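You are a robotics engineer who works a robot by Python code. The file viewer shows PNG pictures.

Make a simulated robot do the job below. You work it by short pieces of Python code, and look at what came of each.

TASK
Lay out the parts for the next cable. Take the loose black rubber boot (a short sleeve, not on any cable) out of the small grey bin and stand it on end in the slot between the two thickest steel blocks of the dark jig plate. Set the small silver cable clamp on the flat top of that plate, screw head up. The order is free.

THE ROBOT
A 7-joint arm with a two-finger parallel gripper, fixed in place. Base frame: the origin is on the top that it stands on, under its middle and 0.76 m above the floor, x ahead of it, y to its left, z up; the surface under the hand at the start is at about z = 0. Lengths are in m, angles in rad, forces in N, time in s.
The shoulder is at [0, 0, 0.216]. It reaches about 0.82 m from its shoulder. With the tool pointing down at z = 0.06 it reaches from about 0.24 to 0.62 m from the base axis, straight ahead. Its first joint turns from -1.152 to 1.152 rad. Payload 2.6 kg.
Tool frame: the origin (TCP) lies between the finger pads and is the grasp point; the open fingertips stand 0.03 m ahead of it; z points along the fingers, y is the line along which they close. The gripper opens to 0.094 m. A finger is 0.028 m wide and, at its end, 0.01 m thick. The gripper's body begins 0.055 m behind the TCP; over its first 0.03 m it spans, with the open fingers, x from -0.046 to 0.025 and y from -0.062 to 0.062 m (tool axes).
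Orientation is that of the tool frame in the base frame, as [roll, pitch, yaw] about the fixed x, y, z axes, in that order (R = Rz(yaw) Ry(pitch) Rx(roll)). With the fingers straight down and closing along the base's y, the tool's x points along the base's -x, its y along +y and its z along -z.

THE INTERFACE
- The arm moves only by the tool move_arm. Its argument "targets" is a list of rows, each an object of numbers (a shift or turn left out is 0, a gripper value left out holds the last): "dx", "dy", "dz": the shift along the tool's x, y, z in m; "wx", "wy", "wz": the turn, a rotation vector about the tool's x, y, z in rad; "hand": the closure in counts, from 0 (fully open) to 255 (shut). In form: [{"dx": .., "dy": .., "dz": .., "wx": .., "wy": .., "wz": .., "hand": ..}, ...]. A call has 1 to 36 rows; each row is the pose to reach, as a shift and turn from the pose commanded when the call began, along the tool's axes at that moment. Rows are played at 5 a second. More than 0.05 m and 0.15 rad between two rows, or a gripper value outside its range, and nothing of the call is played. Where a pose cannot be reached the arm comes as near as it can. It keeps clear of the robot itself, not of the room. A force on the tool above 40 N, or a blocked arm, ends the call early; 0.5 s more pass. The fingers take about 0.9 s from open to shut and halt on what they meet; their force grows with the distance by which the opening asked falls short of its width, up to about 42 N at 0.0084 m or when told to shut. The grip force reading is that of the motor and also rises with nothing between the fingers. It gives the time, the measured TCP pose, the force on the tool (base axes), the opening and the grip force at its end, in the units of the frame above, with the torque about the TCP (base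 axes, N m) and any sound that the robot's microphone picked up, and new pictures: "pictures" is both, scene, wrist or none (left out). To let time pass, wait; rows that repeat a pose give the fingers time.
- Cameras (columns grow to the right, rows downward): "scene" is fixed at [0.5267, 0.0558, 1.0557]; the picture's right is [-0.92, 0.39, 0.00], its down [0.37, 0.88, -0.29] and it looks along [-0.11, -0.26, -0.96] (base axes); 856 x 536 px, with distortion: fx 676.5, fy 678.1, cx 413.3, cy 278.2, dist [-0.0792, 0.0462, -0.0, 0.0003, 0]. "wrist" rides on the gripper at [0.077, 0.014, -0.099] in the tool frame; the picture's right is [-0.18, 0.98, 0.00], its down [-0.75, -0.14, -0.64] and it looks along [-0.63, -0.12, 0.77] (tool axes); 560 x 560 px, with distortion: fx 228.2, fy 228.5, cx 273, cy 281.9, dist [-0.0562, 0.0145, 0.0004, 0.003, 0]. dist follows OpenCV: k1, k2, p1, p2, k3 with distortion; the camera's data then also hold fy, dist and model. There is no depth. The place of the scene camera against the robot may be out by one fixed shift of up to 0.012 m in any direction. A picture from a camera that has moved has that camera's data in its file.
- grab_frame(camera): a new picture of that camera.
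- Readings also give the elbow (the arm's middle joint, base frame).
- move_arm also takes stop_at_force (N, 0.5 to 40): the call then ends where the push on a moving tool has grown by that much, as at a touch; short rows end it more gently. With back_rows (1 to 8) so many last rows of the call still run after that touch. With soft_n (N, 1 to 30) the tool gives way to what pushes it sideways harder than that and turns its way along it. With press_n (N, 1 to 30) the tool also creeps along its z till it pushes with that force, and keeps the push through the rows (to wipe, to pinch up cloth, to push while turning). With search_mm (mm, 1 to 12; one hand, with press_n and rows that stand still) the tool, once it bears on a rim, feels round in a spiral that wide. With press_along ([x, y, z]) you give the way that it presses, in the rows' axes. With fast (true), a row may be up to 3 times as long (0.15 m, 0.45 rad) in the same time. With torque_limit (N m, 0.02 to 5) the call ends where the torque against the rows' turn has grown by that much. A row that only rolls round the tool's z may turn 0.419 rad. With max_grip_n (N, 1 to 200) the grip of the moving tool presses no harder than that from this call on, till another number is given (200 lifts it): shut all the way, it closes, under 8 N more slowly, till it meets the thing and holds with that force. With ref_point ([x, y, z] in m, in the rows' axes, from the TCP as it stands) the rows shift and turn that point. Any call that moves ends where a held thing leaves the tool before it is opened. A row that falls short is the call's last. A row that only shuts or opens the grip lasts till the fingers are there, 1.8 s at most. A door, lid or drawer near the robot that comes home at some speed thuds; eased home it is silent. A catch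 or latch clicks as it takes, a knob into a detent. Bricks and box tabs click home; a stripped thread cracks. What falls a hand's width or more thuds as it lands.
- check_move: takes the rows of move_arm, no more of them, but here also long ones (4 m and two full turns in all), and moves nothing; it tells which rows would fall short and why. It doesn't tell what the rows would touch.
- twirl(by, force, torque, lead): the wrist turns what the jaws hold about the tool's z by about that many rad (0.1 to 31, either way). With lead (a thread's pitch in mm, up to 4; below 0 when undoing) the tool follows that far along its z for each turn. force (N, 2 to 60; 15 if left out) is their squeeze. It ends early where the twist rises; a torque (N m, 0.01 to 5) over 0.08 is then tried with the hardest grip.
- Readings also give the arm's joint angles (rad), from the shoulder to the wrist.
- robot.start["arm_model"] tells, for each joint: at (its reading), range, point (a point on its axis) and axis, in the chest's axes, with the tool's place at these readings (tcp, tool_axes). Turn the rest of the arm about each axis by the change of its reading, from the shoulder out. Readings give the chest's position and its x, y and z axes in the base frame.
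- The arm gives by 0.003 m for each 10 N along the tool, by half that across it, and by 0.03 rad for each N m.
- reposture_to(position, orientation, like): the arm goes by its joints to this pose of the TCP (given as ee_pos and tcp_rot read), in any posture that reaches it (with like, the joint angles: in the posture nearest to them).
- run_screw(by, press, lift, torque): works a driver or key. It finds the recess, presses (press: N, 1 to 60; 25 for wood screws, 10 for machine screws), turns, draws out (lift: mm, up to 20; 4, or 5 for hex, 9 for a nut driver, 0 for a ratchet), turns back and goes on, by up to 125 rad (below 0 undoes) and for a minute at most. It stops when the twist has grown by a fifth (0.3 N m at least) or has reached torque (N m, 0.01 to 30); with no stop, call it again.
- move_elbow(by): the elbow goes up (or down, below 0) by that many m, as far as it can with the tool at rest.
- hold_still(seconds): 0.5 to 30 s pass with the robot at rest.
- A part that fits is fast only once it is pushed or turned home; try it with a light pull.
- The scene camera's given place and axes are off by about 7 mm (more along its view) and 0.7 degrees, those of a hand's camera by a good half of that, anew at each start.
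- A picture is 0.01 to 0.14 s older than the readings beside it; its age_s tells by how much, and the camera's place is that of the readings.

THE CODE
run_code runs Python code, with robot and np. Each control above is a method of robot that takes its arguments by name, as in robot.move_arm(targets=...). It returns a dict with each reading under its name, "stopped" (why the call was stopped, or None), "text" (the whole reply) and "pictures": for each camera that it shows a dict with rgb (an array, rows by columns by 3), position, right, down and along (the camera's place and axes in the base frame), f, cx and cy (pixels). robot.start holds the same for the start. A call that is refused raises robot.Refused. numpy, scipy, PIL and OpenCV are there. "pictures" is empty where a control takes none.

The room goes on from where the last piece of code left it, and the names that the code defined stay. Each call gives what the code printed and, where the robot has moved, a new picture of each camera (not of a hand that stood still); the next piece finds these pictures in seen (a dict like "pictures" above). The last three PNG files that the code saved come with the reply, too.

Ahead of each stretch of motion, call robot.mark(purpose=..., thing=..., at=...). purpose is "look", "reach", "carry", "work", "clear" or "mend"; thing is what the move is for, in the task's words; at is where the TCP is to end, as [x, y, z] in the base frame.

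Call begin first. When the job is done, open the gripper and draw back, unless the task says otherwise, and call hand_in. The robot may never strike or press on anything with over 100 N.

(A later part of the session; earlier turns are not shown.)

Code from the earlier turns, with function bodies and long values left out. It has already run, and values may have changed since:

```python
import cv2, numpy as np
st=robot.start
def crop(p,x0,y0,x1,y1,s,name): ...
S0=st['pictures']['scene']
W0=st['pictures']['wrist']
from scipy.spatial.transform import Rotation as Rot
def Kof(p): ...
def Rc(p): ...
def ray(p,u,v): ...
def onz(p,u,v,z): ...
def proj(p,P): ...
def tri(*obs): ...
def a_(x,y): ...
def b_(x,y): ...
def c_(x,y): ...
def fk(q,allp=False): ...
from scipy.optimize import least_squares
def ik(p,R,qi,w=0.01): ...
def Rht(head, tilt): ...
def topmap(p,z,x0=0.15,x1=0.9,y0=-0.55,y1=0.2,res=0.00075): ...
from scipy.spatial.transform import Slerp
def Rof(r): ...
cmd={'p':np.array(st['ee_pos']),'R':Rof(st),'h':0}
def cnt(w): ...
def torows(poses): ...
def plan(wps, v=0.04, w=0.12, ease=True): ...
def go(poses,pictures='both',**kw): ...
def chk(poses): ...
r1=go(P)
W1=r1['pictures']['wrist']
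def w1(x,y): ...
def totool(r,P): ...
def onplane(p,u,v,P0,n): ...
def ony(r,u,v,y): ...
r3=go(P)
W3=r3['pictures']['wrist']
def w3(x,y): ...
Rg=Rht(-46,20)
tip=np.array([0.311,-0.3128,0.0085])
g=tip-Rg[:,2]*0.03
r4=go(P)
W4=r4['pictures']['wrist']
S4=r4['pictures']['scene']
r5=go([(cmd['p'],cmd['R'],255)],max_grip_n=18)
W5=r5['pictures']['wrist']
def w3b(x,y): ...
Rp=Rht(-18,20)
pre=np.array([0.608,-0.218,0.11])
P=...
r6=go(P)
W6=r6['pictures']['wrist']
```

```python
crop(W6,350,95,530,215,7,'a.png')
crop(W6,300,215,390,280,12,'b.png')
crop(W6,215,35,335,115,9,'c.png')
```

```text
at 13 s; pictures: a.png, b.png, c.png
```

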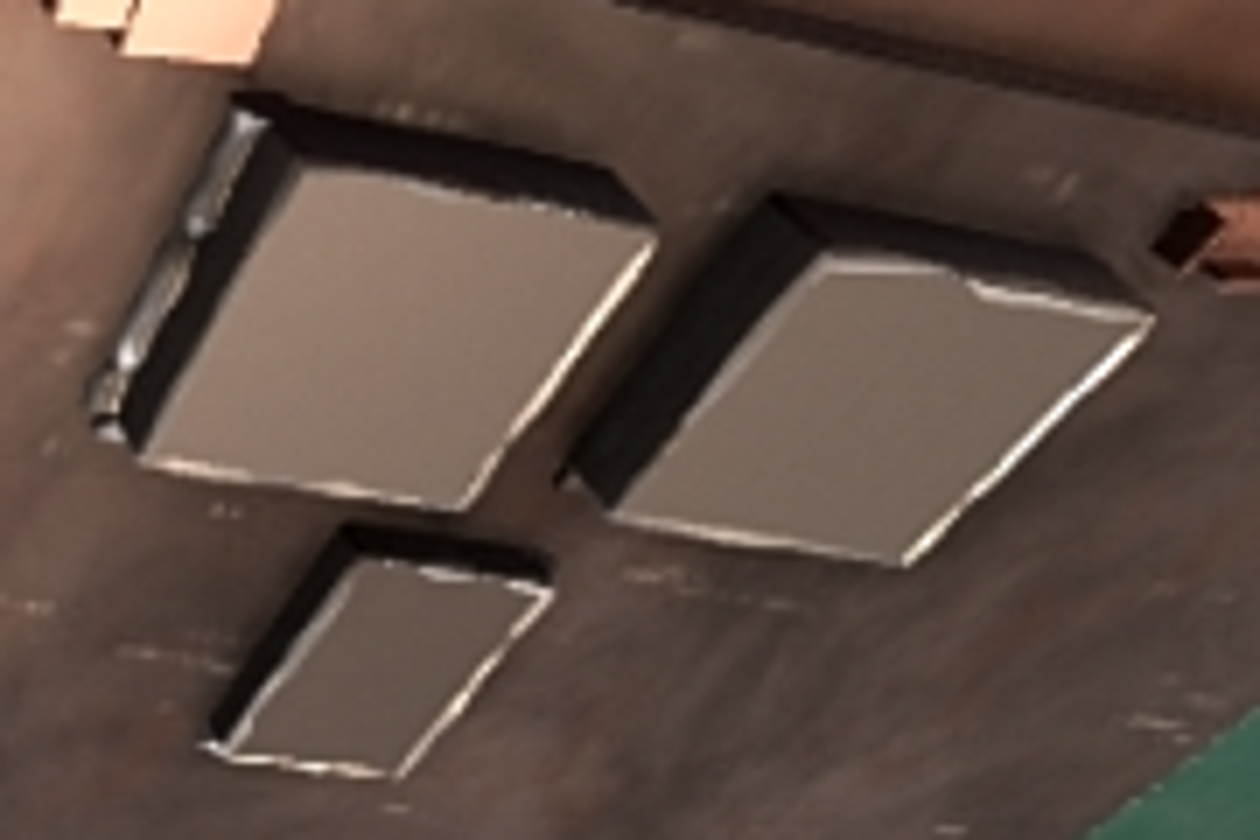

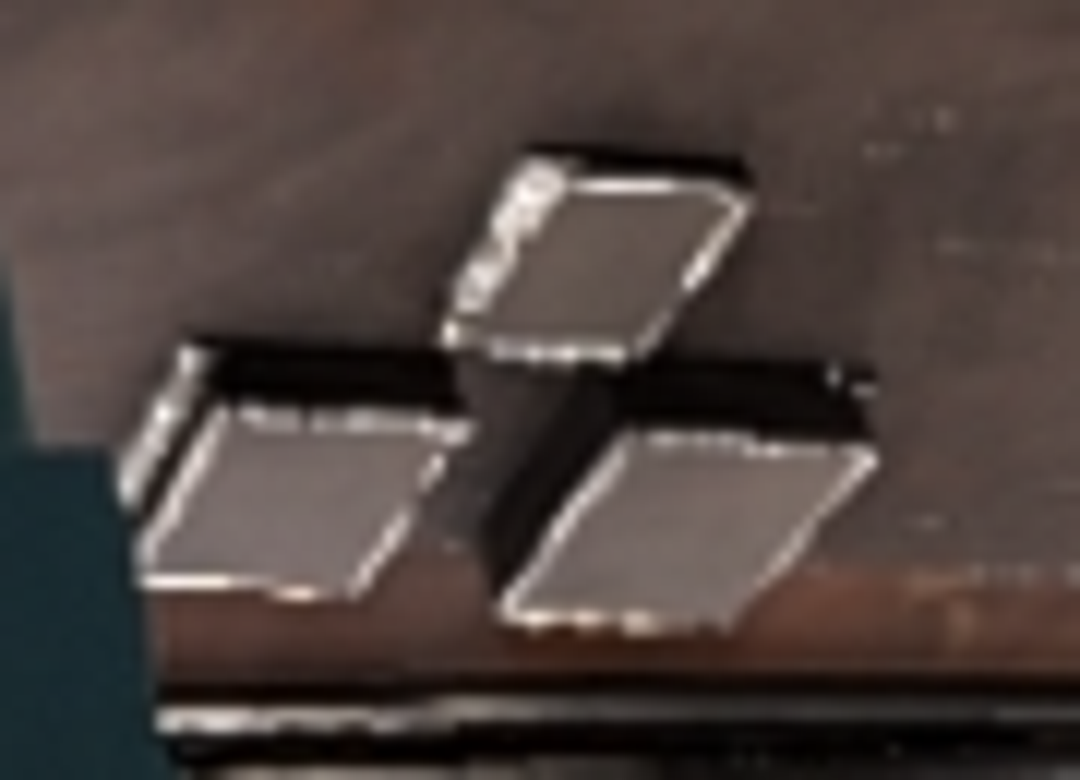

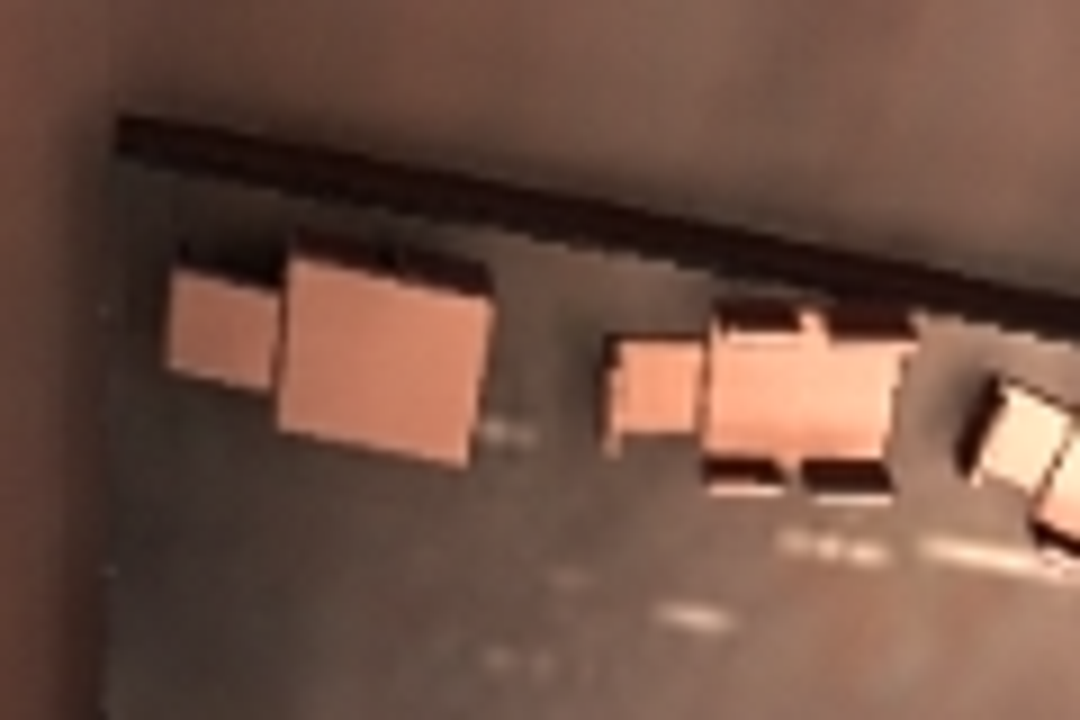

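```python
def w6a(x,y): return (W6,350+x/7-.5,95+y/7-.5)
def w6b(x,y): return (W6,300+x/12-.5,215+y/12-.5)
def w6c(x,y): return (W6,215+x/9-.5,35+y/9-.5)
def height(bot,top,zb):
    B=onz(*bot,zb);o,d=ray(*top);t=((B-o)[:2]@d[:2])/(d[:2]@d[:2]);return B,(o+t*d)[2]-zb
print('plate',height(w6c(118,113),w6c(114,160),0))
zp=0.006
for n,b,t in [('b1',w6a(607,168),w6a(657,228)),('b2',w6a(775,192),w6a(822,255)),('b2',w6a(1100,255),w6a(1155,315)),('b2',w6a(568,462),w6a(610,515)),('b3',w6a(345,522),w6a(360,560)),('b4',w6b(735,160),w6b(750,195)),('b5',w6b(450,352),w6b(470,425)),('b6',w6b(603,365),w6b(628,432)),('b6',w6b(850,372),w6b(878,452))]:
    print(n,height(b,t,zp))
print('edge',onz(*w6c(114,160),zp),onz(W6,227,254,zp))
B1=np.array([onz(*w6a(*q),0.018) for q in [(300,160),(657,228),(467,510),(138,462)]])
B2=np.array([onz(*w6a(*q),0.018) for q in [(822,255),(1155,315),(905,567),(610,515)]])
print(B1,B2)
```

```text
plate (array([ 0.5381, -0.2011,  0.    ]), np.float64(0.00914649213549229))
b1 (array([ 0.6369, -0.0938,  0.006 ]), np.float64(0.011672372558744015))
b2 (array([ 0.6482, -0.0776,  0.006 ]), np.float64(0.011248077644403475))
b2 (array([ 0.6737, -0.044 ,  0.006 ]), np.float64(0.010981957388175595))
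b2 (array([ 0.6719, -0.0955,  0.006 ]), np.float64(0.010780143533564745))
b3 (array([ 0.6672, -0.1201,  0.006 ]), np.float64(0.006851382965739649))
b4 (array([ 0.7245, -0.1618,  0.006 ]), np.float64(0.004416268338586498))
b5 (array([ 0.7377, -0.1919,  0.006 ]), np.float64(0.009197692983785094))
b6 (array([ 0.7482, -0.1789,  0.006 ]), np.float64(0.008689046935127181))
b6 (array([ 0.7632, -0.1568,  0.006 ]), np.float64(0.010243373953104961))
edge [ 0.5388 -0.2015  0.006 ] [ 0.6838 -0.3126  0.006 ]
[[ 0.6132 -0.1255  0.018 ]
 [ 0.6368 -0.0942  0.018 ]
 [ 0.6616 -0.1109  0.018 ]
 [ 0.637  -0.1436  0.018 ]] [[ 0.648  -0.0787  0.018 ]
 [ 0.6731 -0.0453  0.018 ]
 [ 0.6968 -0.0623  0.018 ]
 [ 0.6706 -0.0958  0.018 ]]
at 13 s; pictures: none, as the robot has not moved
```

```python
tip=np.array([0.639,-0.2283,0.0085+0.012]);g=tip-Rp[:,2]*0.03
robot.mark(purpose='carry',thing='silver cable clamp',at=(g-[0,0,0.005]).tolist())
P=plan([(g+[-0.003,0.001,0.02],Rp,None),(g,Rp,None)],v=0.025)
r7=go(P,pictures='wrist')
P=[(g-[0,0,0.001*i],Rp,None) for i in range(1,12)]
r8=go(P,stop_at_force=2.5)
W7=r7['pictures']['wrist'];W8=r8['pictures']['wrist']
crop(W8,200,180,340,320,7,'a.png')
```

```text
t: 14.2
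ee_pos: [0.6287, -0.225, 0.0494]
tcp_rot: [-3.141, 0.351, 2.826]
force: [0.7, 0.4, -0.1]
torque: [0.0, -0.01, -0.03]
grip_width: 0.0156
grip_force: 15.3
joint angles: [0.372, 1.18, 0.073, 0.714, -0.354, 1.054, -0.29]
elbow: [0.2812, -0.1057, 0.3062]
joints allow a turn about the tool's z of: [3.665, -2.793]
chest position: [-0.0004, 0.0007, 0.2159]
chest axes: [[1.0, 0.0, 0.0], [0.0, 1.0, 0.0], [0.0, 0.0, 1.0]]
err [-0.0005  0.0001  0.0007] [ 0.0011 -0.0019  0.0013]
t: 16.1
ee_pos: [0.6296, -0.2262, 0.044]
tcp_rot: [-3.141, 0.349, 2.827]
force: [-0.1, 0.6, 1.2]
torque: [0.03, -0.01, 0.0]
grip_width: 0.0156
grip_force: 15.4
joint angles: [0.372, 1.189, 0.073, 0.71, -0.353, 1.047, -0.288]
elbow: [0.2776, -0.1082, 0.3058]
joints allow a turn about the tool's z of: [3.665, -2.793]
chest position: [-0.0004, 0.0007, 0.2159]
chest axes: [[1.0, 0.0, 0.0], [0.0, 1.0, 0.0], [0.0, 0.0, 1.0]]
stopped in row 7: the force on the tool changed by as much as was asked; the commanded pose now lies on the row's line, as far along as the tool got
err [0. 0. 0.] [0. 0. 0.]
at 16 s; pictures: scene, wrist, a.png
```

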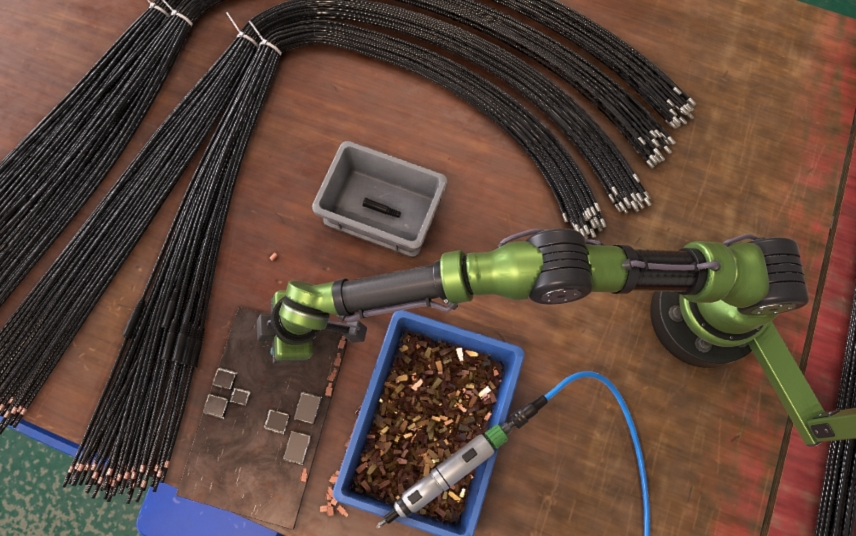

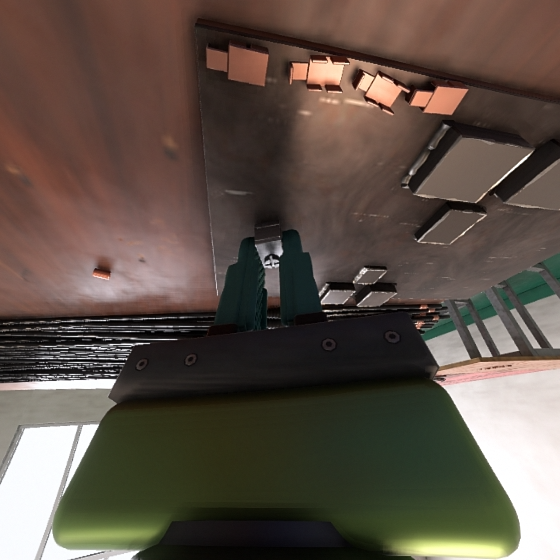

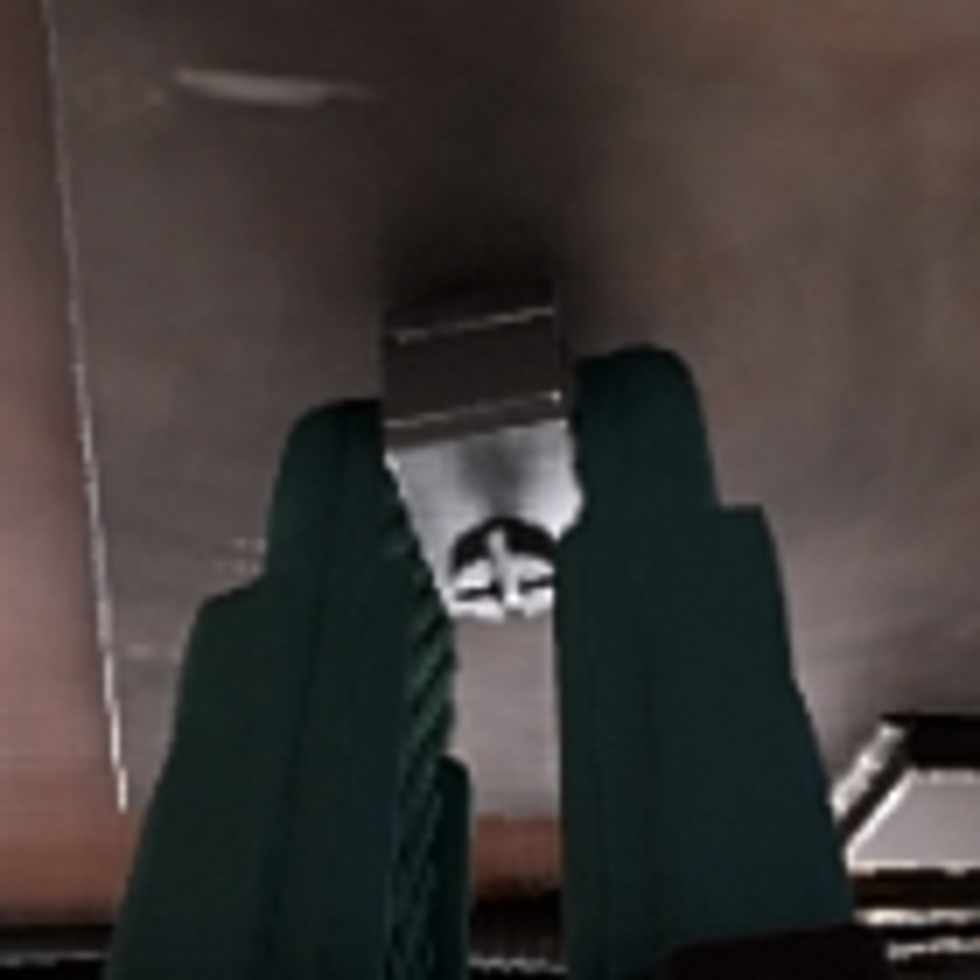

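```python
crop(W8,390,105,560,255,7,'a.png')
crop(W0,0,110,140,275,7,'b.png')
crop(S0,305,135,455,262,8,'c.png')
```

```text
at 16 s; pictures: a.png, b.png, c.png
```

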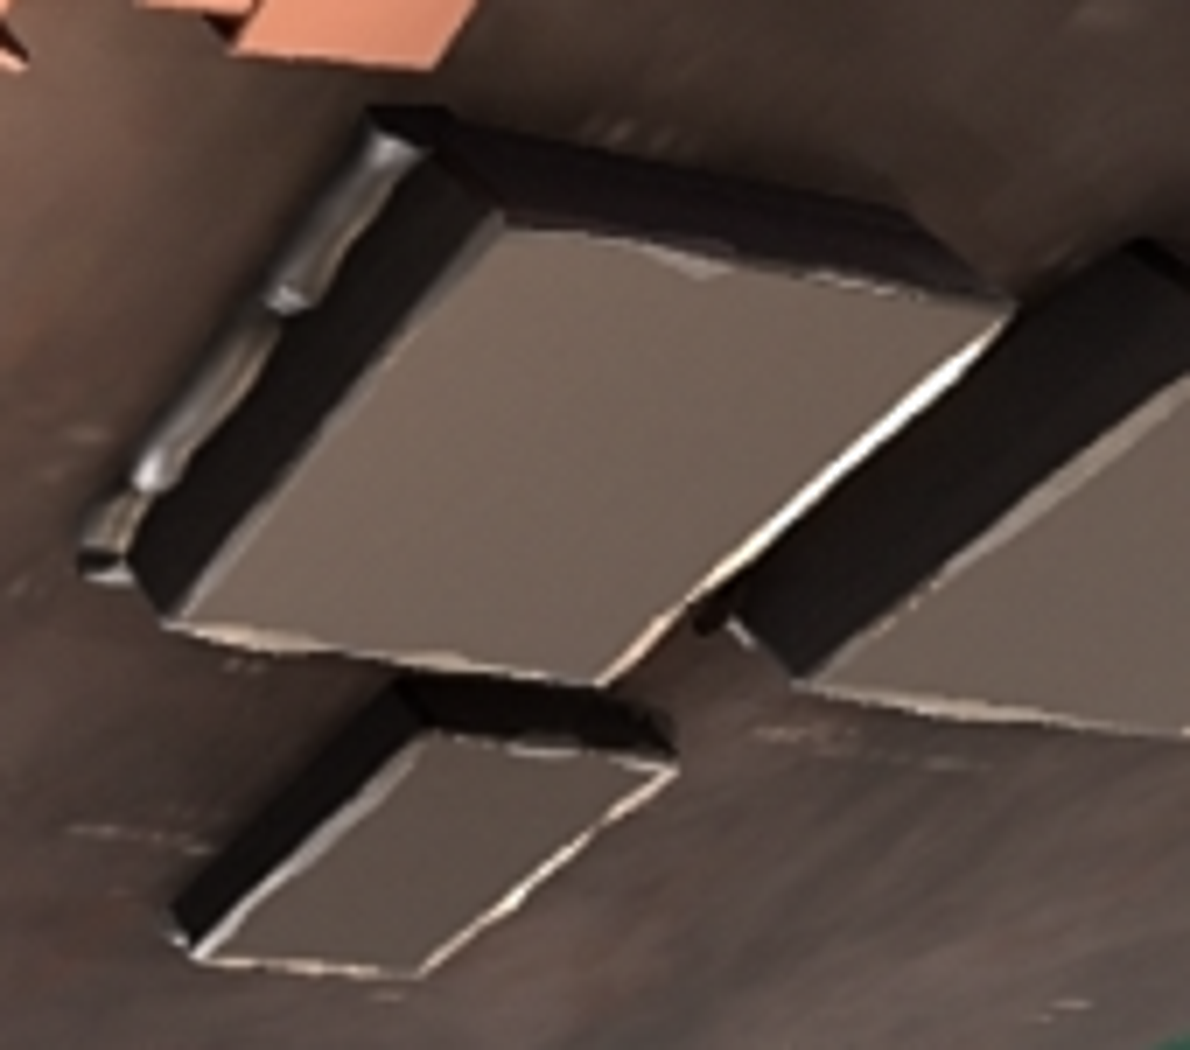

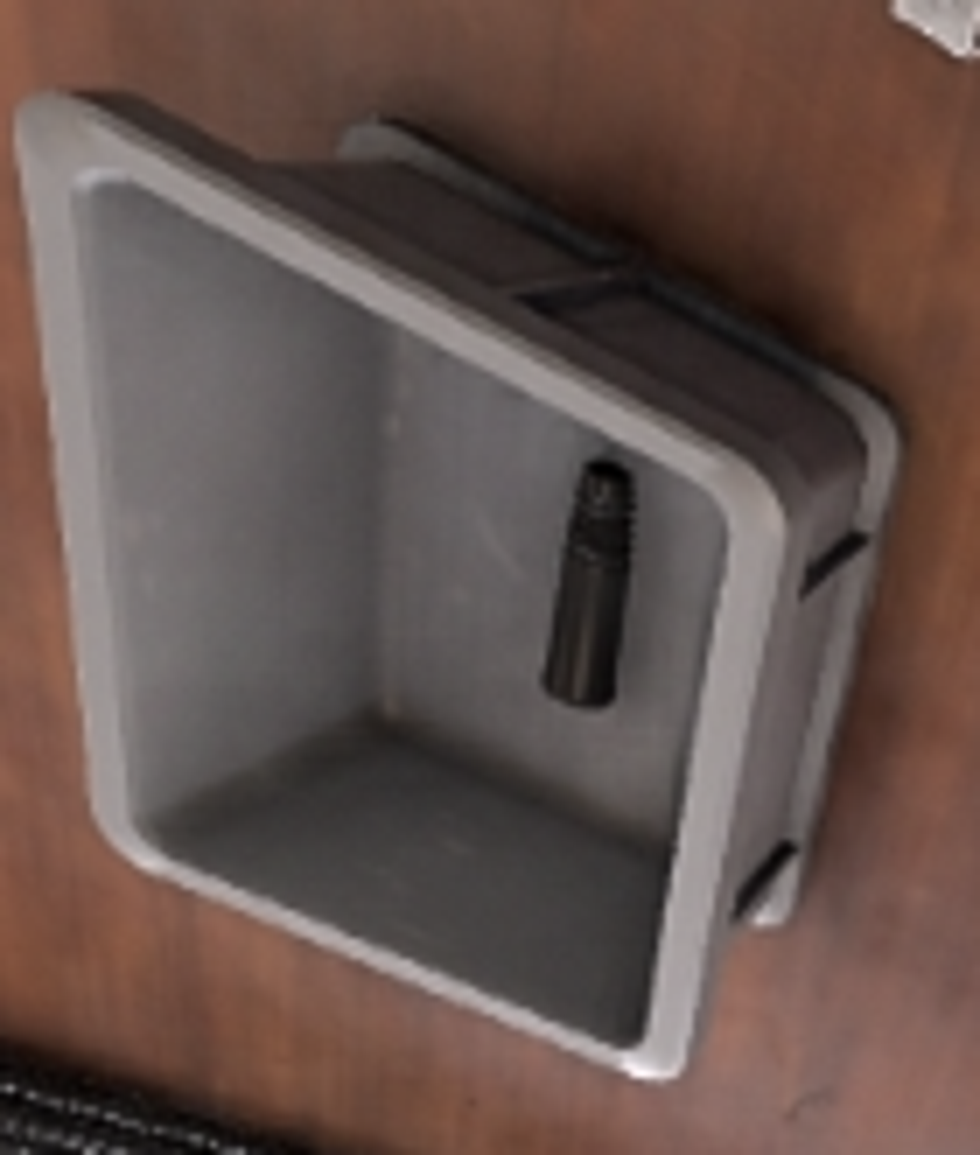

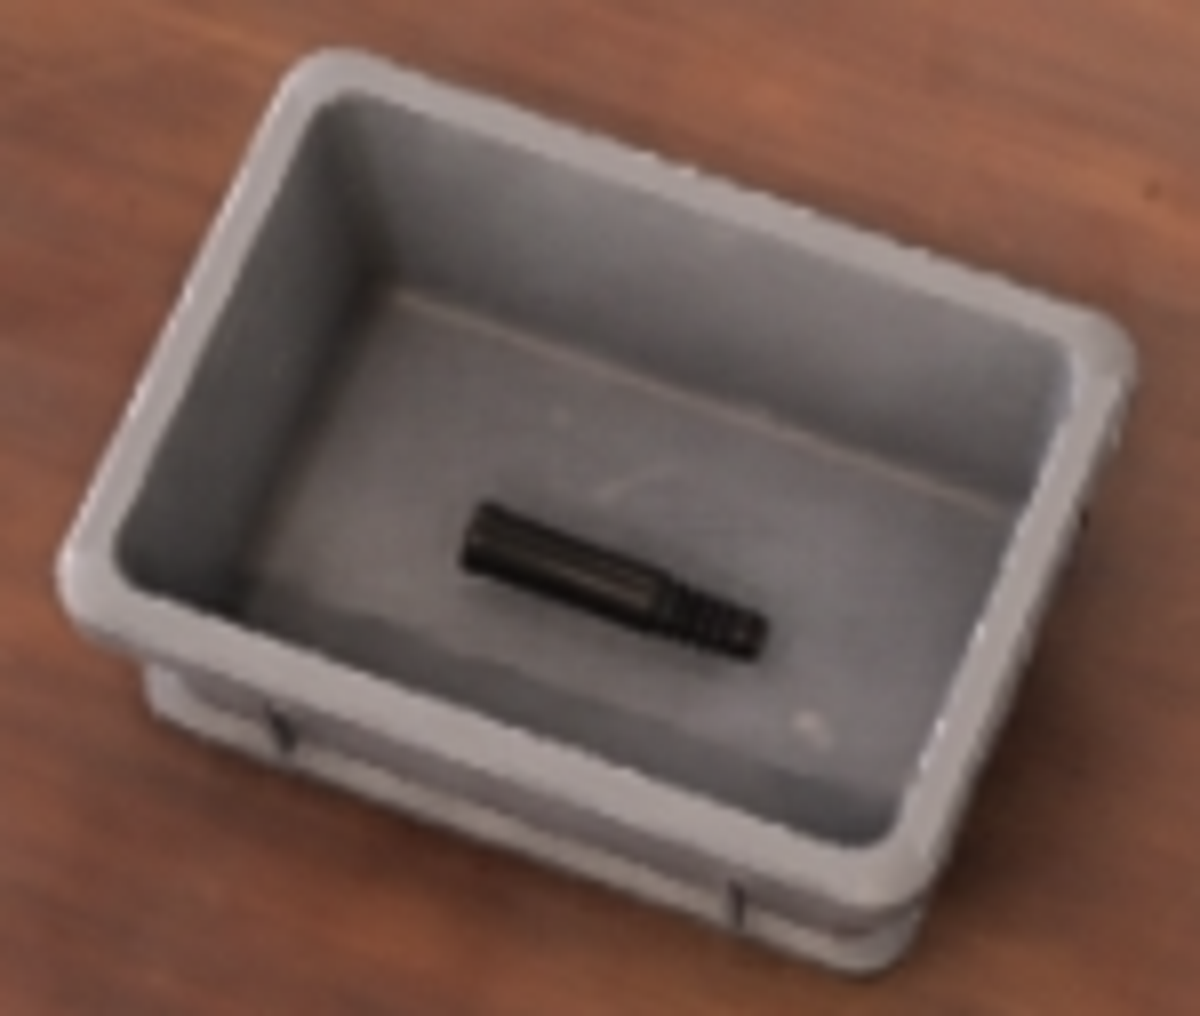

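```python
def cr(x0,y0,s): return lambda x,y:(x0+x/s-.5,y0+y/s-.5)
OBS=[]
def add(view,f,d,sig=0.6):
    for k,q in d.items(): OBS.append((view,k,np.array(f(*q)),sig))
VIEW={'S':S0,'0':W0,'1':W1,'3':W3,'6':W6,'8':W8};RD={'0':st,'1':r1,'3':r3,'6':r6,'8':r8}
add('S',cr(255,380,11),dict(b1TL=(510,135),b1TR=(735,187),b1BR=(640,482),b1BL=(432,432),b2TL=(398,562),b2TR=(608,612),b2BR=(525,932),b2BL=(312,865),b3TL=(160,325),b3TR=(372,378),b3BR=(318,598),b3BL=(97,520)))
add('0',cr(195,230,9),dict(b1TR=(497,328),b1BR=(655,385),b1BL=(603,475),b1TL=(447,415),b2TR=(727,412),b2BR=(880,478),b2BL=(825,552),b2TL=(675,495),b3TR=(575,485),b3BR=(673,518),b3BL=(622,598),b3TL=(522,555),pc2=(90,80)),0.8)
add('6',cr(350,95,7),dict(b1TR=(300,160),b1BR=(657,228),b1BL=(467,510),b1TL=(138,462),b2TR=(822,255),b2BR=(1155,315),b2BL=(905,567),b2TL=(610,515),b3TR=(360,560),b3BR=(555,592),b3BL=(400,778),b3TL=(218,750)))
add('8',cr(390,105,7),dict(b1TR=(500,212),b1BR=(1018,303),b1BL=(603,686),b1TL=(165,625),b2TL=(797,684),b3TR=(428,728),b3BR=(682,765),b3BL=(420,975),b3TL=(192,958)))
add('6',cr(215,35,9),dict(pc2=(114,160)));add('3',cr(420,200,7),dict(pc2=(556,266),pc1=(158,728)));add('S',cr(170,290,4),dict(pc2=(714,182),pc1=(275,68)))
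add('8',cr(200,180,7),dict(pc1=(122,808)));add('6',cr(200,140,3.5),dict(pc1=(96,402)))
add('S',cr(0,0,1),dict(fer=(273.7,257.4)));add('0',cr(0,70,3.5),dict(fer=(510,720)));add('3',cr(230,210,6),dict(fer=(943,575)));add('6',cr(0,0,1),dict(fer=(137,233)),1);add('8',cr(0,0,1),dict(fer=(101.5,274)),1)
add('S',cr(455,255,20),dict(k4=(255,185),k1=(562,298),k2=(497,485),k3=(188,372)))
add('1',cr(170,120,5),dict(k1=(425,458),k2=(516,443),k3=(537,543),k4=(457,555)))
add('0',cr(0,70,3.5),dict(k1=(461,77),k2=(502,103),k3=(485,170),k4=(446,146)))
add('S',cr(432,203,20),dict(m4=(298,190),m1=(592,303),m2=(515,485),m3=(218,365)))
add('3',cr(200,180,7),dict(m1=(397,237),m2=(541,215),m3=(565,377),m4=(437,395)))
add('S',cr(305,135,8),dict(iA=(1066,345),iB=(880,842),iC=(120,572),iD=(335,95),fat=(472,536),thin=(763,638)),0.9)
add('0',cr(0,110,7),dict(iA=(85,185),iB=(718,495),iC=(635,1045),iD=(140,838),fat=(578,688),thin=(605,480)),0.9)
add('3',cr(230,210,6),dict(iB=(878,510)),1.0)
ZP={'pc1':(0.008,.0007),'pc2':(0.008,.0007),'k1':(.015,.001),'m1':(.015,.001),'fer':(.003,.002)}
FT=[(cr(0,70,3.5)(700,620),-.047),(cr(170,120,5)(320,602),-.0224),(cr(170,120,5)(677,540),.0224),(cr(200,180,7)(253,422),-.0211),(cr(200,180,7)(720,340),.0211),(cr(200,180,7)(283,415),-.0181),(cr(200,180,7)(692,345),.0181),(cr(0,200,2)(690,42),.047)]
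CT=np.array([0.077,0.014,-0.099]);RT=Rof(r1).T@Rc(W1)
def mk(p,pos,R):
    q=dict(p);q['position']=pos;q['right'],q['down'],q['along']=R.T;return q
def toolpose(r):
    p=r['pictures']['wrist'];R=Rc(p)@RT.T
    return (p['position']-R@CT+np.array(r['ee_pos']))/2,R
def wcam(tp,R,c): return mk(W0,tp+R@(CT+c[:3]),R@Rot.from_rotvec(c[3:6]).as_matrix()@RT)
def solve():
    global CAM,PTS,CW,SC,SOL
    names=sorted({o[1] for o in OBS});vs=[v for v in VIEW if v!='S']
    X0=[]
    for n in names:
        ob=[(VIEW[o[0]],*o[2]) for o in OBS if o[1]==n]
        X0.append(tri(*ob)[0] if len(ob)>1 else onz(*ob[0],0.01))
    x0=np.r_[np.zeros(12),0.011,0.03,0,np.zeros(6*len(vs)),np.ravel(X0)]
    TP={v:toolpose(RD[v]) for v in vs}
    def un(x):
        cams={'S':mk(S0,S0['position']+x[6:9],Rot.from_rotvec(x[9:12]).as_matrix()@Rc(S0))}
        for i,v in enumerate(vs):
            e=x[15+6*i:21+6*i];cams[v]=wcam(TP[v][0]+e[:3],Rot.from_rotvec(e[3:]).as_matrix()@TP[v][1],x[:6])
        return cams,dict(zip(names,x[15+6*len(vs):].reshape(-1,3)))
    grp={v:[o for o in OBS if o[0]==v] for v in VIEW}
    def f(x):
        cams,P=un(x);res=[]
        for v,g in grp.items():
            if g: res.append(((proj(cams[v],[P[o[1]] for o in g])-[o[2] for o in g])/np.array([o[3] for o in g])[:,None]).ravel())
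        c0=wcam(np.zeros(3),np.eye(3),x[:6])
        res.append((proj(c0,[[x[12],y+np.sign(y)*x[14],x[13]] for u,y in FT])-[u for u,y in FT]).ravel()/0.7)
        res+= [x[:3]/.003,x[3:6]/.005,x[6:9]/.01,x[9:12]/.01,(x[12:15]-[.011,.03,0])/[.003,.001,.001]]
        res.append((x[15:15+6*len(vs)].reshape(-1,6)/([.0008]*3+[.002]*3)).ravel())
        res.append([(P[k][2]-z)/s for k,(z,s) in ZP.items()])
        return np.concatenate(res)
    s=least_squares(f,x0,x_scale=0.001,loss='soft_l1',f_scale=2);SOL=s
    CAM,PTS=un(s.x);CW=s.x[:6];SC=CAM['S']
    print('rms',np.sqrt(np.mean(s.fun**2)),'wrist',s.x[:6],'scene',s.x[6:12],'tip',s.x[12:15])
solve()
for k,v in PTS.items(): print(k,v)
```

```text
rms 0.45061838524425646 wrist [ 0.0044  0.0024 -0.0037  0.0008 -0.0033  0.0065] scene [ 0.0006 -0.0021 -0.0044 -0.0096 -0.0008 -0.0061] tip [0.0123 0.0299 0.0011]
b1BL [ 0.6596 -0.1085  0.0195]
b1BR [ 0.635  -0.0909  0.0191]
b1TL [ 0.6344 -0.1411  0.0193]
b1TR [ 0.6096 -0.1231  0.0205]
b2BL [ 0.6945 -0.06    0.0202]
b2BR [ 0.6722 -0.0417  0.0187]
b2TL [ 0.6695 -0.093   0.0186]
b2TR [ 0.6457 -0.0759  0.0197]
b3BL [ 0.7061 -0.1146  0.0143]
b3BR [ 0.6832 -0.0958  0.0138]
b3TL [ 0.6887 -0.1368  0.0139]
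b3TR [ 0.6649 -0.1183  0.0142]
fat [ 0.4278 -0.3986  0.0101]
fer [ 0.6003 -0.3703  0.0039]
iA [ 0.3111 -0.362   0.073 ]
iB [ 0.3854 -0.2792  0.0756]
iC [ 0.5003 -0.391   0.0748]
iD [ 0.423  -0.4709  0.0751]
k1 [ 0.2976 -0.2102  0.0151]
k2 [ 0.3087 -0.1979  0.0163]
k3 [ 0.3273 -0.2166  0.0158]
k4 [ 0.3162 -0.2285  0.0149]
m1 [ 0.2924 -0.305   0.0154]
m2 [ 0.3041 -0.2935  0.0158]
m3 [ 0.3222 -0.3127  0.016 ]
m4 [ 0.3102 -0.3236  0.0164]
pc1 [ 0.6805 -0.3112  0.008 ]
pc2 [ 0.5354 -0.1985  0.0075]
thin [ 0.3826 -0.3506  0.0152]
at 16 s; pictures: none, as the robot has not moved
```

```python
C0=wcam(np.zeros(3),np.eye(3),CW)
f=cr(0,200,2)
for n,q in dict(railTL=(268,292),railTR=(815,225),railBL=(218,402),railBR=(868,355)).items():
    print(n,[onplane(C0,*f(*q),np.array([x,0,0]),np.array([1.,0,0])) for x in (0.021,0.025)])
for n,q in dict(gL=(232,412),gR=(872,362),gL2=(105,665),gR2=(1040,670)).items():
    print(n,[onplane(C0,*f(*q),np.array([x,0,0]),np.array([1.,0,0])) for x in (0.021,0.025)])
# blue bin rim
print(tri((SC,395.5,311),(CAM['0'],*cr(0,70,3.5)(632,505))))
print([onz(SC,*q,0.075) for q in [(392,317),(334,490),(362,405)]])
slot=(PTS['b1BL']+PTS['b1BR']+PTS['b2TL']+PTS['b2TR'])/4;print('slot',slot,np.linalg.norm(PTS['b1BL']-PTS['b2TL']),np.linalg.norm(PTS['b1BR']-PTS['b2TR']))
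f=cr(305,135,8)
for z in (0.0095,0.0115):
  F=onz(SC,*f(470,536),z);T=onz(SC,*f(765,638),z);M=onz(SC,*f(660,600),z)
  print(F,T,np.linalg.norm(F-T),np.linalg.norm(F-M),np.degrees(np.arctan2(*(F-T)[1::-1])))
print('dia',np.linalg.norm(onz(SC,*f(482,500),.01)-onz(SC,*f(459,572),.01)))
print('floor',tri((SC,*f(385,280)),(CAM['0'],*cr(0,110,7)(385,722))))
crop(S4,420,150,560,260,8,'a.png')
```

```text
railTL [array([ 0.021 , -0.0489, -0.0542]), array([ 0.025 , -0.0446, -0.0574])]
railTR [array([ 0.021 ,  0.0478, -0.0542]), array([ 0.025 ,  0.0457, -0.0574])]
railBL [array([ 0.021 , -0.0475, -0.0744]), array([ 0.025 , -0.0433, -0.0763])]
railBR [array([ 0.021 ,  0.0452, -0.0756]), array([ 0.025 ,  0.0433, -0.0774])]
gL [array([ 0.021 , -0.044 , -0.0761]), array([ 0.025 , -0.04  , -0.0778])]
gR [array([ 0.021 ,  0.0452, -0.0765]), array([ 0.025 ,  0.0433, -0.0782])]
gL2 [array([ 0.021 , -0.0444, -0.1017]), array([ 0.025 , -0.0403, -0.1018])]
gR2 [array([ 0.021 ,  0.0447, -0.1018]), array([ 0.025 ,  0.0429, -0.1019])]
(array([ 0.4563, -0.1889,  0.0736]), [0.0009, 0.0009])
[array([ 0.4652, -0.1814,  0.075 ]), array([0.6352, 0.0142, 0.075 ]), array([ 0.555 , -0.0791,  0.075 ])]
slot [ 0.6525 -0.0921  0.0192] 0.018505592085472027 0.01839015512966673
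[ 0.4284 -0.3989  0.0095] [ 0.3808 -0.3531  0.0095] 0.06602113363357189 0.042497240231861404 -43.847069530772714
[ 0.4286 -0.398   0.0115] [ 0.3811 -0.3523  0.0115] 0.06589439098982453 0.04241565707382527 -43.84706953077265
dia 0.016883441748594213
floor (array([ 0.4237, -0.4602,  0.0097]), [0.0009, 0.0009])
at 16 s; pictures: a.png
```

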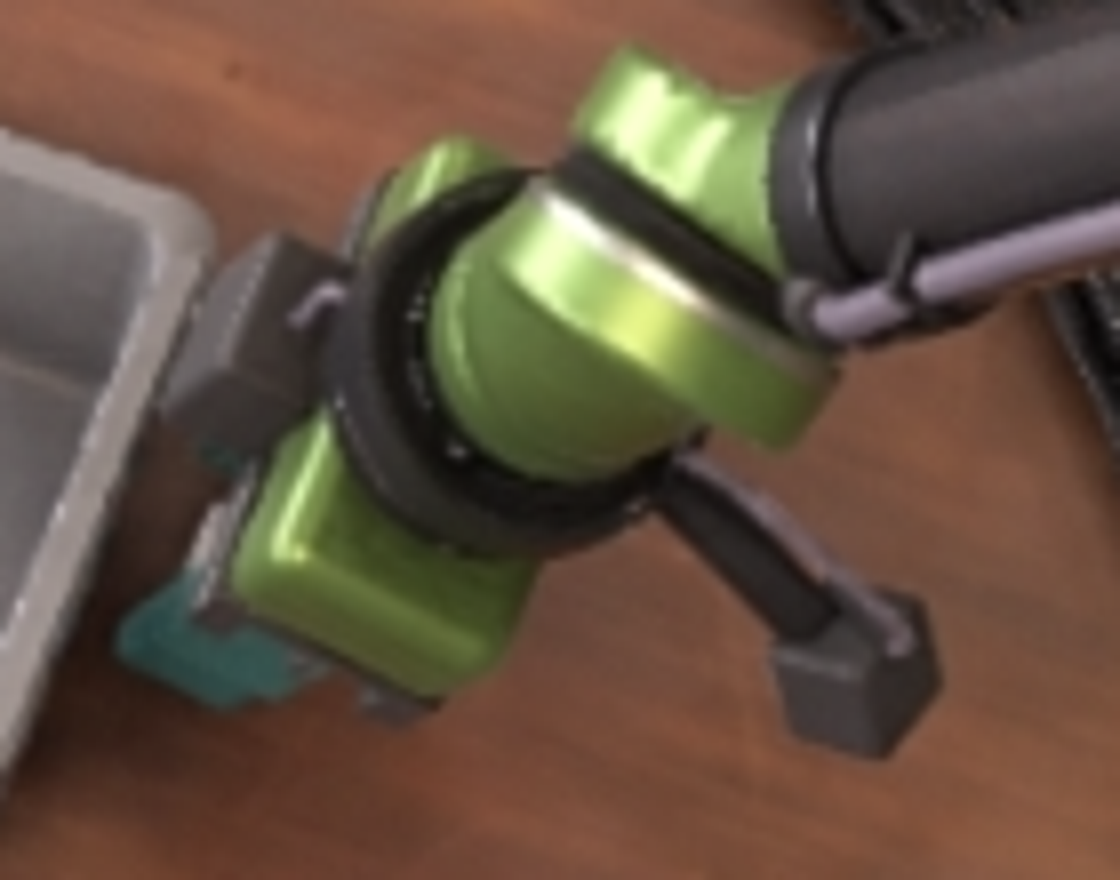

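```python
A=27
Rb=Rht(-44,A);tipb=np.array([0.408,-0.379,0.0105]);gb=tipb-Rb[:,2]*0.03
def Rplace(h,a=A): return Rht(h+180,a-90)
for h in (40,45,50,53):
    R=Rplace(h);p=np.array([0.6525,-0.0921,0.037])-R[:,2]*0.03
    print(h,R.T@[0,0,-1],Rb.T@[np.cos(np.radians(-44)),np.sin(np.radians(-44)),0])
    qb,_,_=ik(gb,Rb,np.array(r8['joint angles']));q=qb.copy()
    sl=Slerp([0,1],Rot.from_matrix([Rb,R]))
    way=[(gb+[0,0,z],Rb) for z in (0.04,0.08,0.12)]+[(gb+(p-gb)*t+[0,0,0.12-0.05*t],sl(t).as_matrix()) for t in np.linspace(0,1,11)[1:]]+[(p+[0,0,z],R) for z in (0.03,0)]
    for pp,RR in way:
        q,e1,e2=ik(pp,RR,q)
        if h==50: print('  ',pp.round(3),q.round(2),round(e1,4),fk(q,True)[2][[3,5]].round(3).ravel())
    print(q.round(2),e1,fk(q,True)[2][[3,5]].round(3).ravel())
```

```text
40 [-0.891  0.     0.454] [-0.891 -0.     0.454]
[0.58 1.15 0.28 1.16 0.97 0.94 0.79] 2.7928131820150343e-07 [ 0.25  -0.154  0.319  0.496 -0.224  0.141]
45 [-0.891  0.     0.454] [-0.891 -0.     0.454]
[0.57 1.2  0.26 1.04 0.84 1.07 0.82] 2.923199446257287e-07 [ 0.256 -0.154  0.304  0.508 -0.237  0.141]
50 [-0.891  0.     0.454] [-0.891 -0.     0.454]
   [ 0.398 -0.37   0.077] [ 0.73  0.64 -0.02  1.68 -0.1   0.4  -0.08] 0.0 [ 0.155 -0.139  0.448  0.333 -0.306  0.255]
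   [ 0.398 -0.37   0.117] [ 0.73  0.57 -0.02  1.66 -0.13  0.51 -0.11] 0.0 [ 0.142 -0.127  0.463  0.333 -0.306  0.295]
   [ 0.398 -0.37   0.157] [ 0.72  0.5  -0.03  1.62 -0.16  0.64 -0.14] 0.0 [ 0.13  -0.116  0.474  0.333 -0.306  0.335]
   [ 0.422 -0.344  0.154] [ 0.68  0.56 -0.03  1.5  -0.15  0.84 -0.06] 0.0 [ 0.147 -0.119  0.464  0.364 -0.305  0.341]
   [ 0.446 -0.318  0.15 ] [ 0.65  0.63 -0.02  1.38 -0.12  1.03  0.03] 0.0 [ 0.163 -0.124  0.45   0.393 -0.305  0.342]
   [ 0.469 -0.292  0.146] [ 0.63  0.7  -0.    1.27 -0.08  1.19  0.11] 0.0 [ 0.179 -0.131  0.435  0.418 -0.306  0.339]
   [ 0.493 -0.267  0.143] [ 0.62  0.78  0.02  1.16 -0.03  1.32  0.21] 0.0 [ 0.194 -0.137  0.417  0.44  -0.307  0.331]
   [ 0.517 -0.241  0.139] [0.61 0.85 0.04 1.07 0.04 1.41 0.32] 0.0 [ 0.207 -0.143  0.4    0.46  -0.306  0.319]
   [ 0.54  -0.215  0.135] [0.6  0.92 0.07 1.   0.13 1.46 0.44] 0.0 [ 0.218 -0.147  0.382  0.476 -0.303  0.303]
   [ 0.564 -0.19   0.132] [0.59 0.98 0.1  0.95 0.24 1.46 0.57] 0.0 [ 0.228 -0.149  0.366  0.49  -0.296  0.284]
   [ 0.588 -0.164  0.128] [0.58 1.03 0.13 0.93 0.37 1.43 0.7 ] 0.0 [ 0.237 -0.15   0.352  0.502 -0.286  0.261]
   [ 0.612 -0.138  0.124] [0.56 1.07 0.18 0.93 0.52 1.36 0.82] 0.0 [ 0.244 -0.149  0.34   0.512 -0.27   0.237]
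   [ 0.635 -0.113  0.121] [0.55 1.12 0.22 0.95 0.69 1.26 0.92] 0.0 [ 0.251 -0.146  0.328  0.521 -0.249  0.211]
   [ 0.635 -0.113  0.081] [0.55 1.19 0.24 0.93 0.71 1.22 0.87] 0.0 [ 0.257 -0.151  0.305  0.521 -0.249  0.171]
   [ 0.635 -0.113  0.051] [0.55 1.26 0.24 0.9  0.72 1.21 0.83] 0.0 [ 0.262 -0.153  0.285  0.521 -0.249  0.141]
[0.55 1.26 0.24 0.9  0.72 1.21 0.83] 3.8225300658234163e-07 [ 0.262 -0.153  0.285  0.521 -0.249  0.141]
53 [-0.891  0.     0.454] [-0.891 -0.     0.454]
[0.54 1.31 0.24 0.8  0.64 1.3  0.84] 4.982438566834939e-07 [ 0.266 -0.153  0.271  0.529 -0.256  0.141]
at 16 s; pictures: none, as the robot has not moved
```

```python
cmd['p']=np.array([g[0],g[1],0.0438]);cmd['R']=Rp
up=cmd['p']+[-0.012,0.002,0.045]
robot.mark(purpose='clear',thing='silver cable clamp',at=up.tolist())
go([(cmd['p'],Rp,cnt(0.034))],pictures='none')
Rq=Rht(-43,23);pre=np.array([0.411,-0.379,0.115])-Rq[:,2]*0.03
P=plan([(up,Rp,None),(np.array([0.55,-0.275,0.142]),Rht(-27,21),None),(pre,Rq,cnt(0.036))],v=0.04)
robot.mark(purpose='reach',thing='black rubber boot',at=pre.tolist())
r9=go(P)
W9=r9['pictures']['wrist'];S9=r9['pictures']['scene']
crop(W9,170,110,370,330,5,'a.png')
crop(S9,230,300,320,380,10,'b.png')
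```

```text
t: 16.9
ee_pos: [0.6296, -0.2262, 0.0439]
tcp_rot: [-3.141, 0.349, 2.827]
force: [0.2, 0.4, 0.6]
mean force: [-0.22, 0.12, 0.49]
torque: [0.0, 0.02, -0.01]
grip_width: 0.0334
grip_force: 0.0
joint angles: [0.372, 1.19, 0.073, 0.71, -0.353, 1.047, -0.288]
elbow: [0.2776, -0.1082, 0.3058]
joints allow a turn about the tool's z of: [3.665, -2.793]
chest position: [-0.0004, 0.0007, 0.2159]
chest axes: [[1.0, 0.0, 0.0], [0.0, 1.0, 0.0], [0.0, 0.0, 1.0]]
err [ 0.0004 -0.0011  0.0001] [0.0007 0.0001 0.0004]
t: 19.9
ee_pos: [0.4037, -0.371, 0.143]
tcp_rot: [3.138, 0.404, 2.387]
force: [0.2, -0.2, 1.0]
torque: [0.01, -0.01, -0.01]
grip_width: 0.0363
grip_force: 0.1
joint angles: [0.726, 0.564, -0.024, 1.548, -0.166, 0.728, -0.195]
elbow: [0.1382, -0.1276, 0.4636]
joints allow a turn about the tool's z of: [4.189, -3.142]
chest position: [-0.0004, 0.0007, 0.2159]
chest axes: [[1.0, 0.0, 0.0], [0.0, 1.0, 0.0], [0.0, 0.0, 1.0]]
err [0.0013 0.     0.0004] [-0.002  -0.0026  0.0038]
at 20 s; pictures: scene, wrist, a.png, b.png
```

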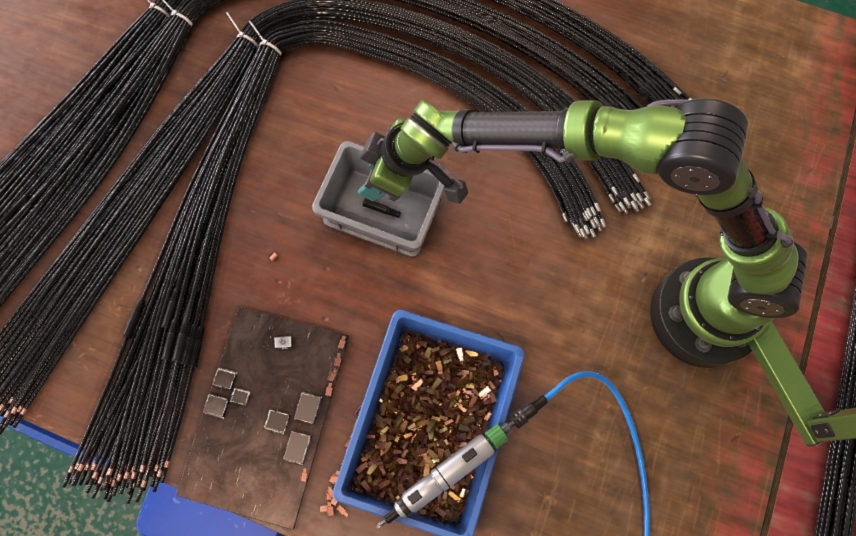

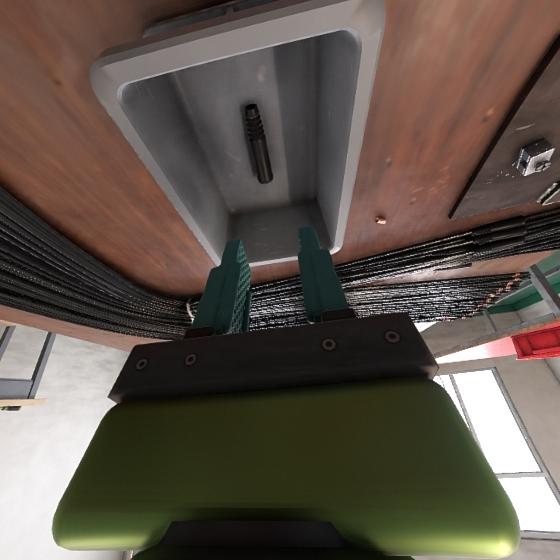

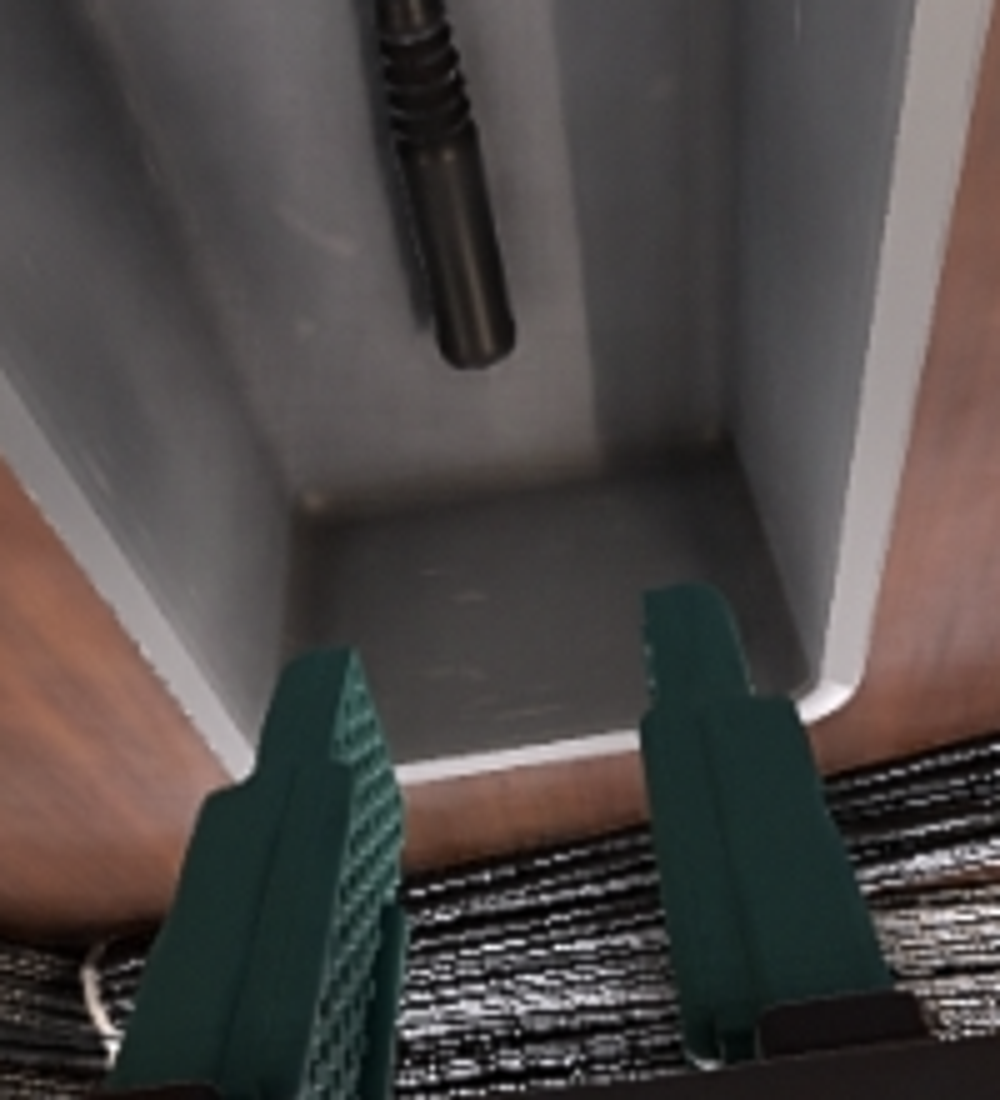

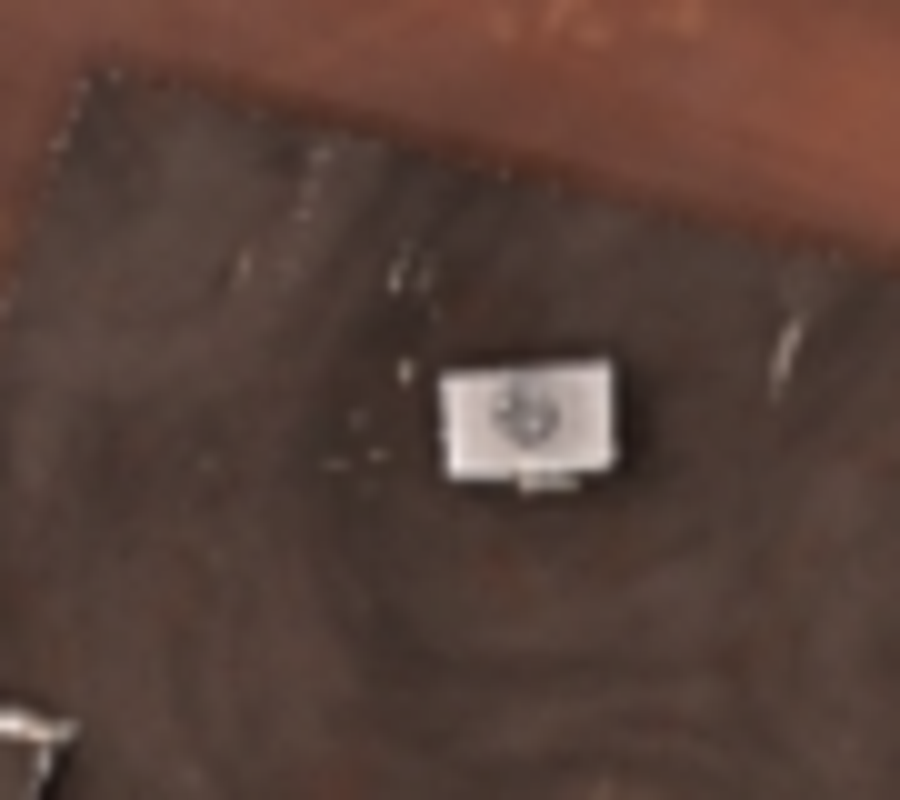

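```python
def cropg(p,x0,y0,x1,y1,s,name,gam=0.6):
    a=(255*(p['rgb']/255.)**gam).astype(np.uint8);crop(a,x0,y0,x1,y1,s,name)
cropg(W9,220,65,300,195,9,'a.png')
crop(W9,80,0,400,280,3.5,'b.png')
crop(W9,430,120,560,240,8,'c.png')
```

```text
at 20 s; pictures: a.png, b.png, c.png
```

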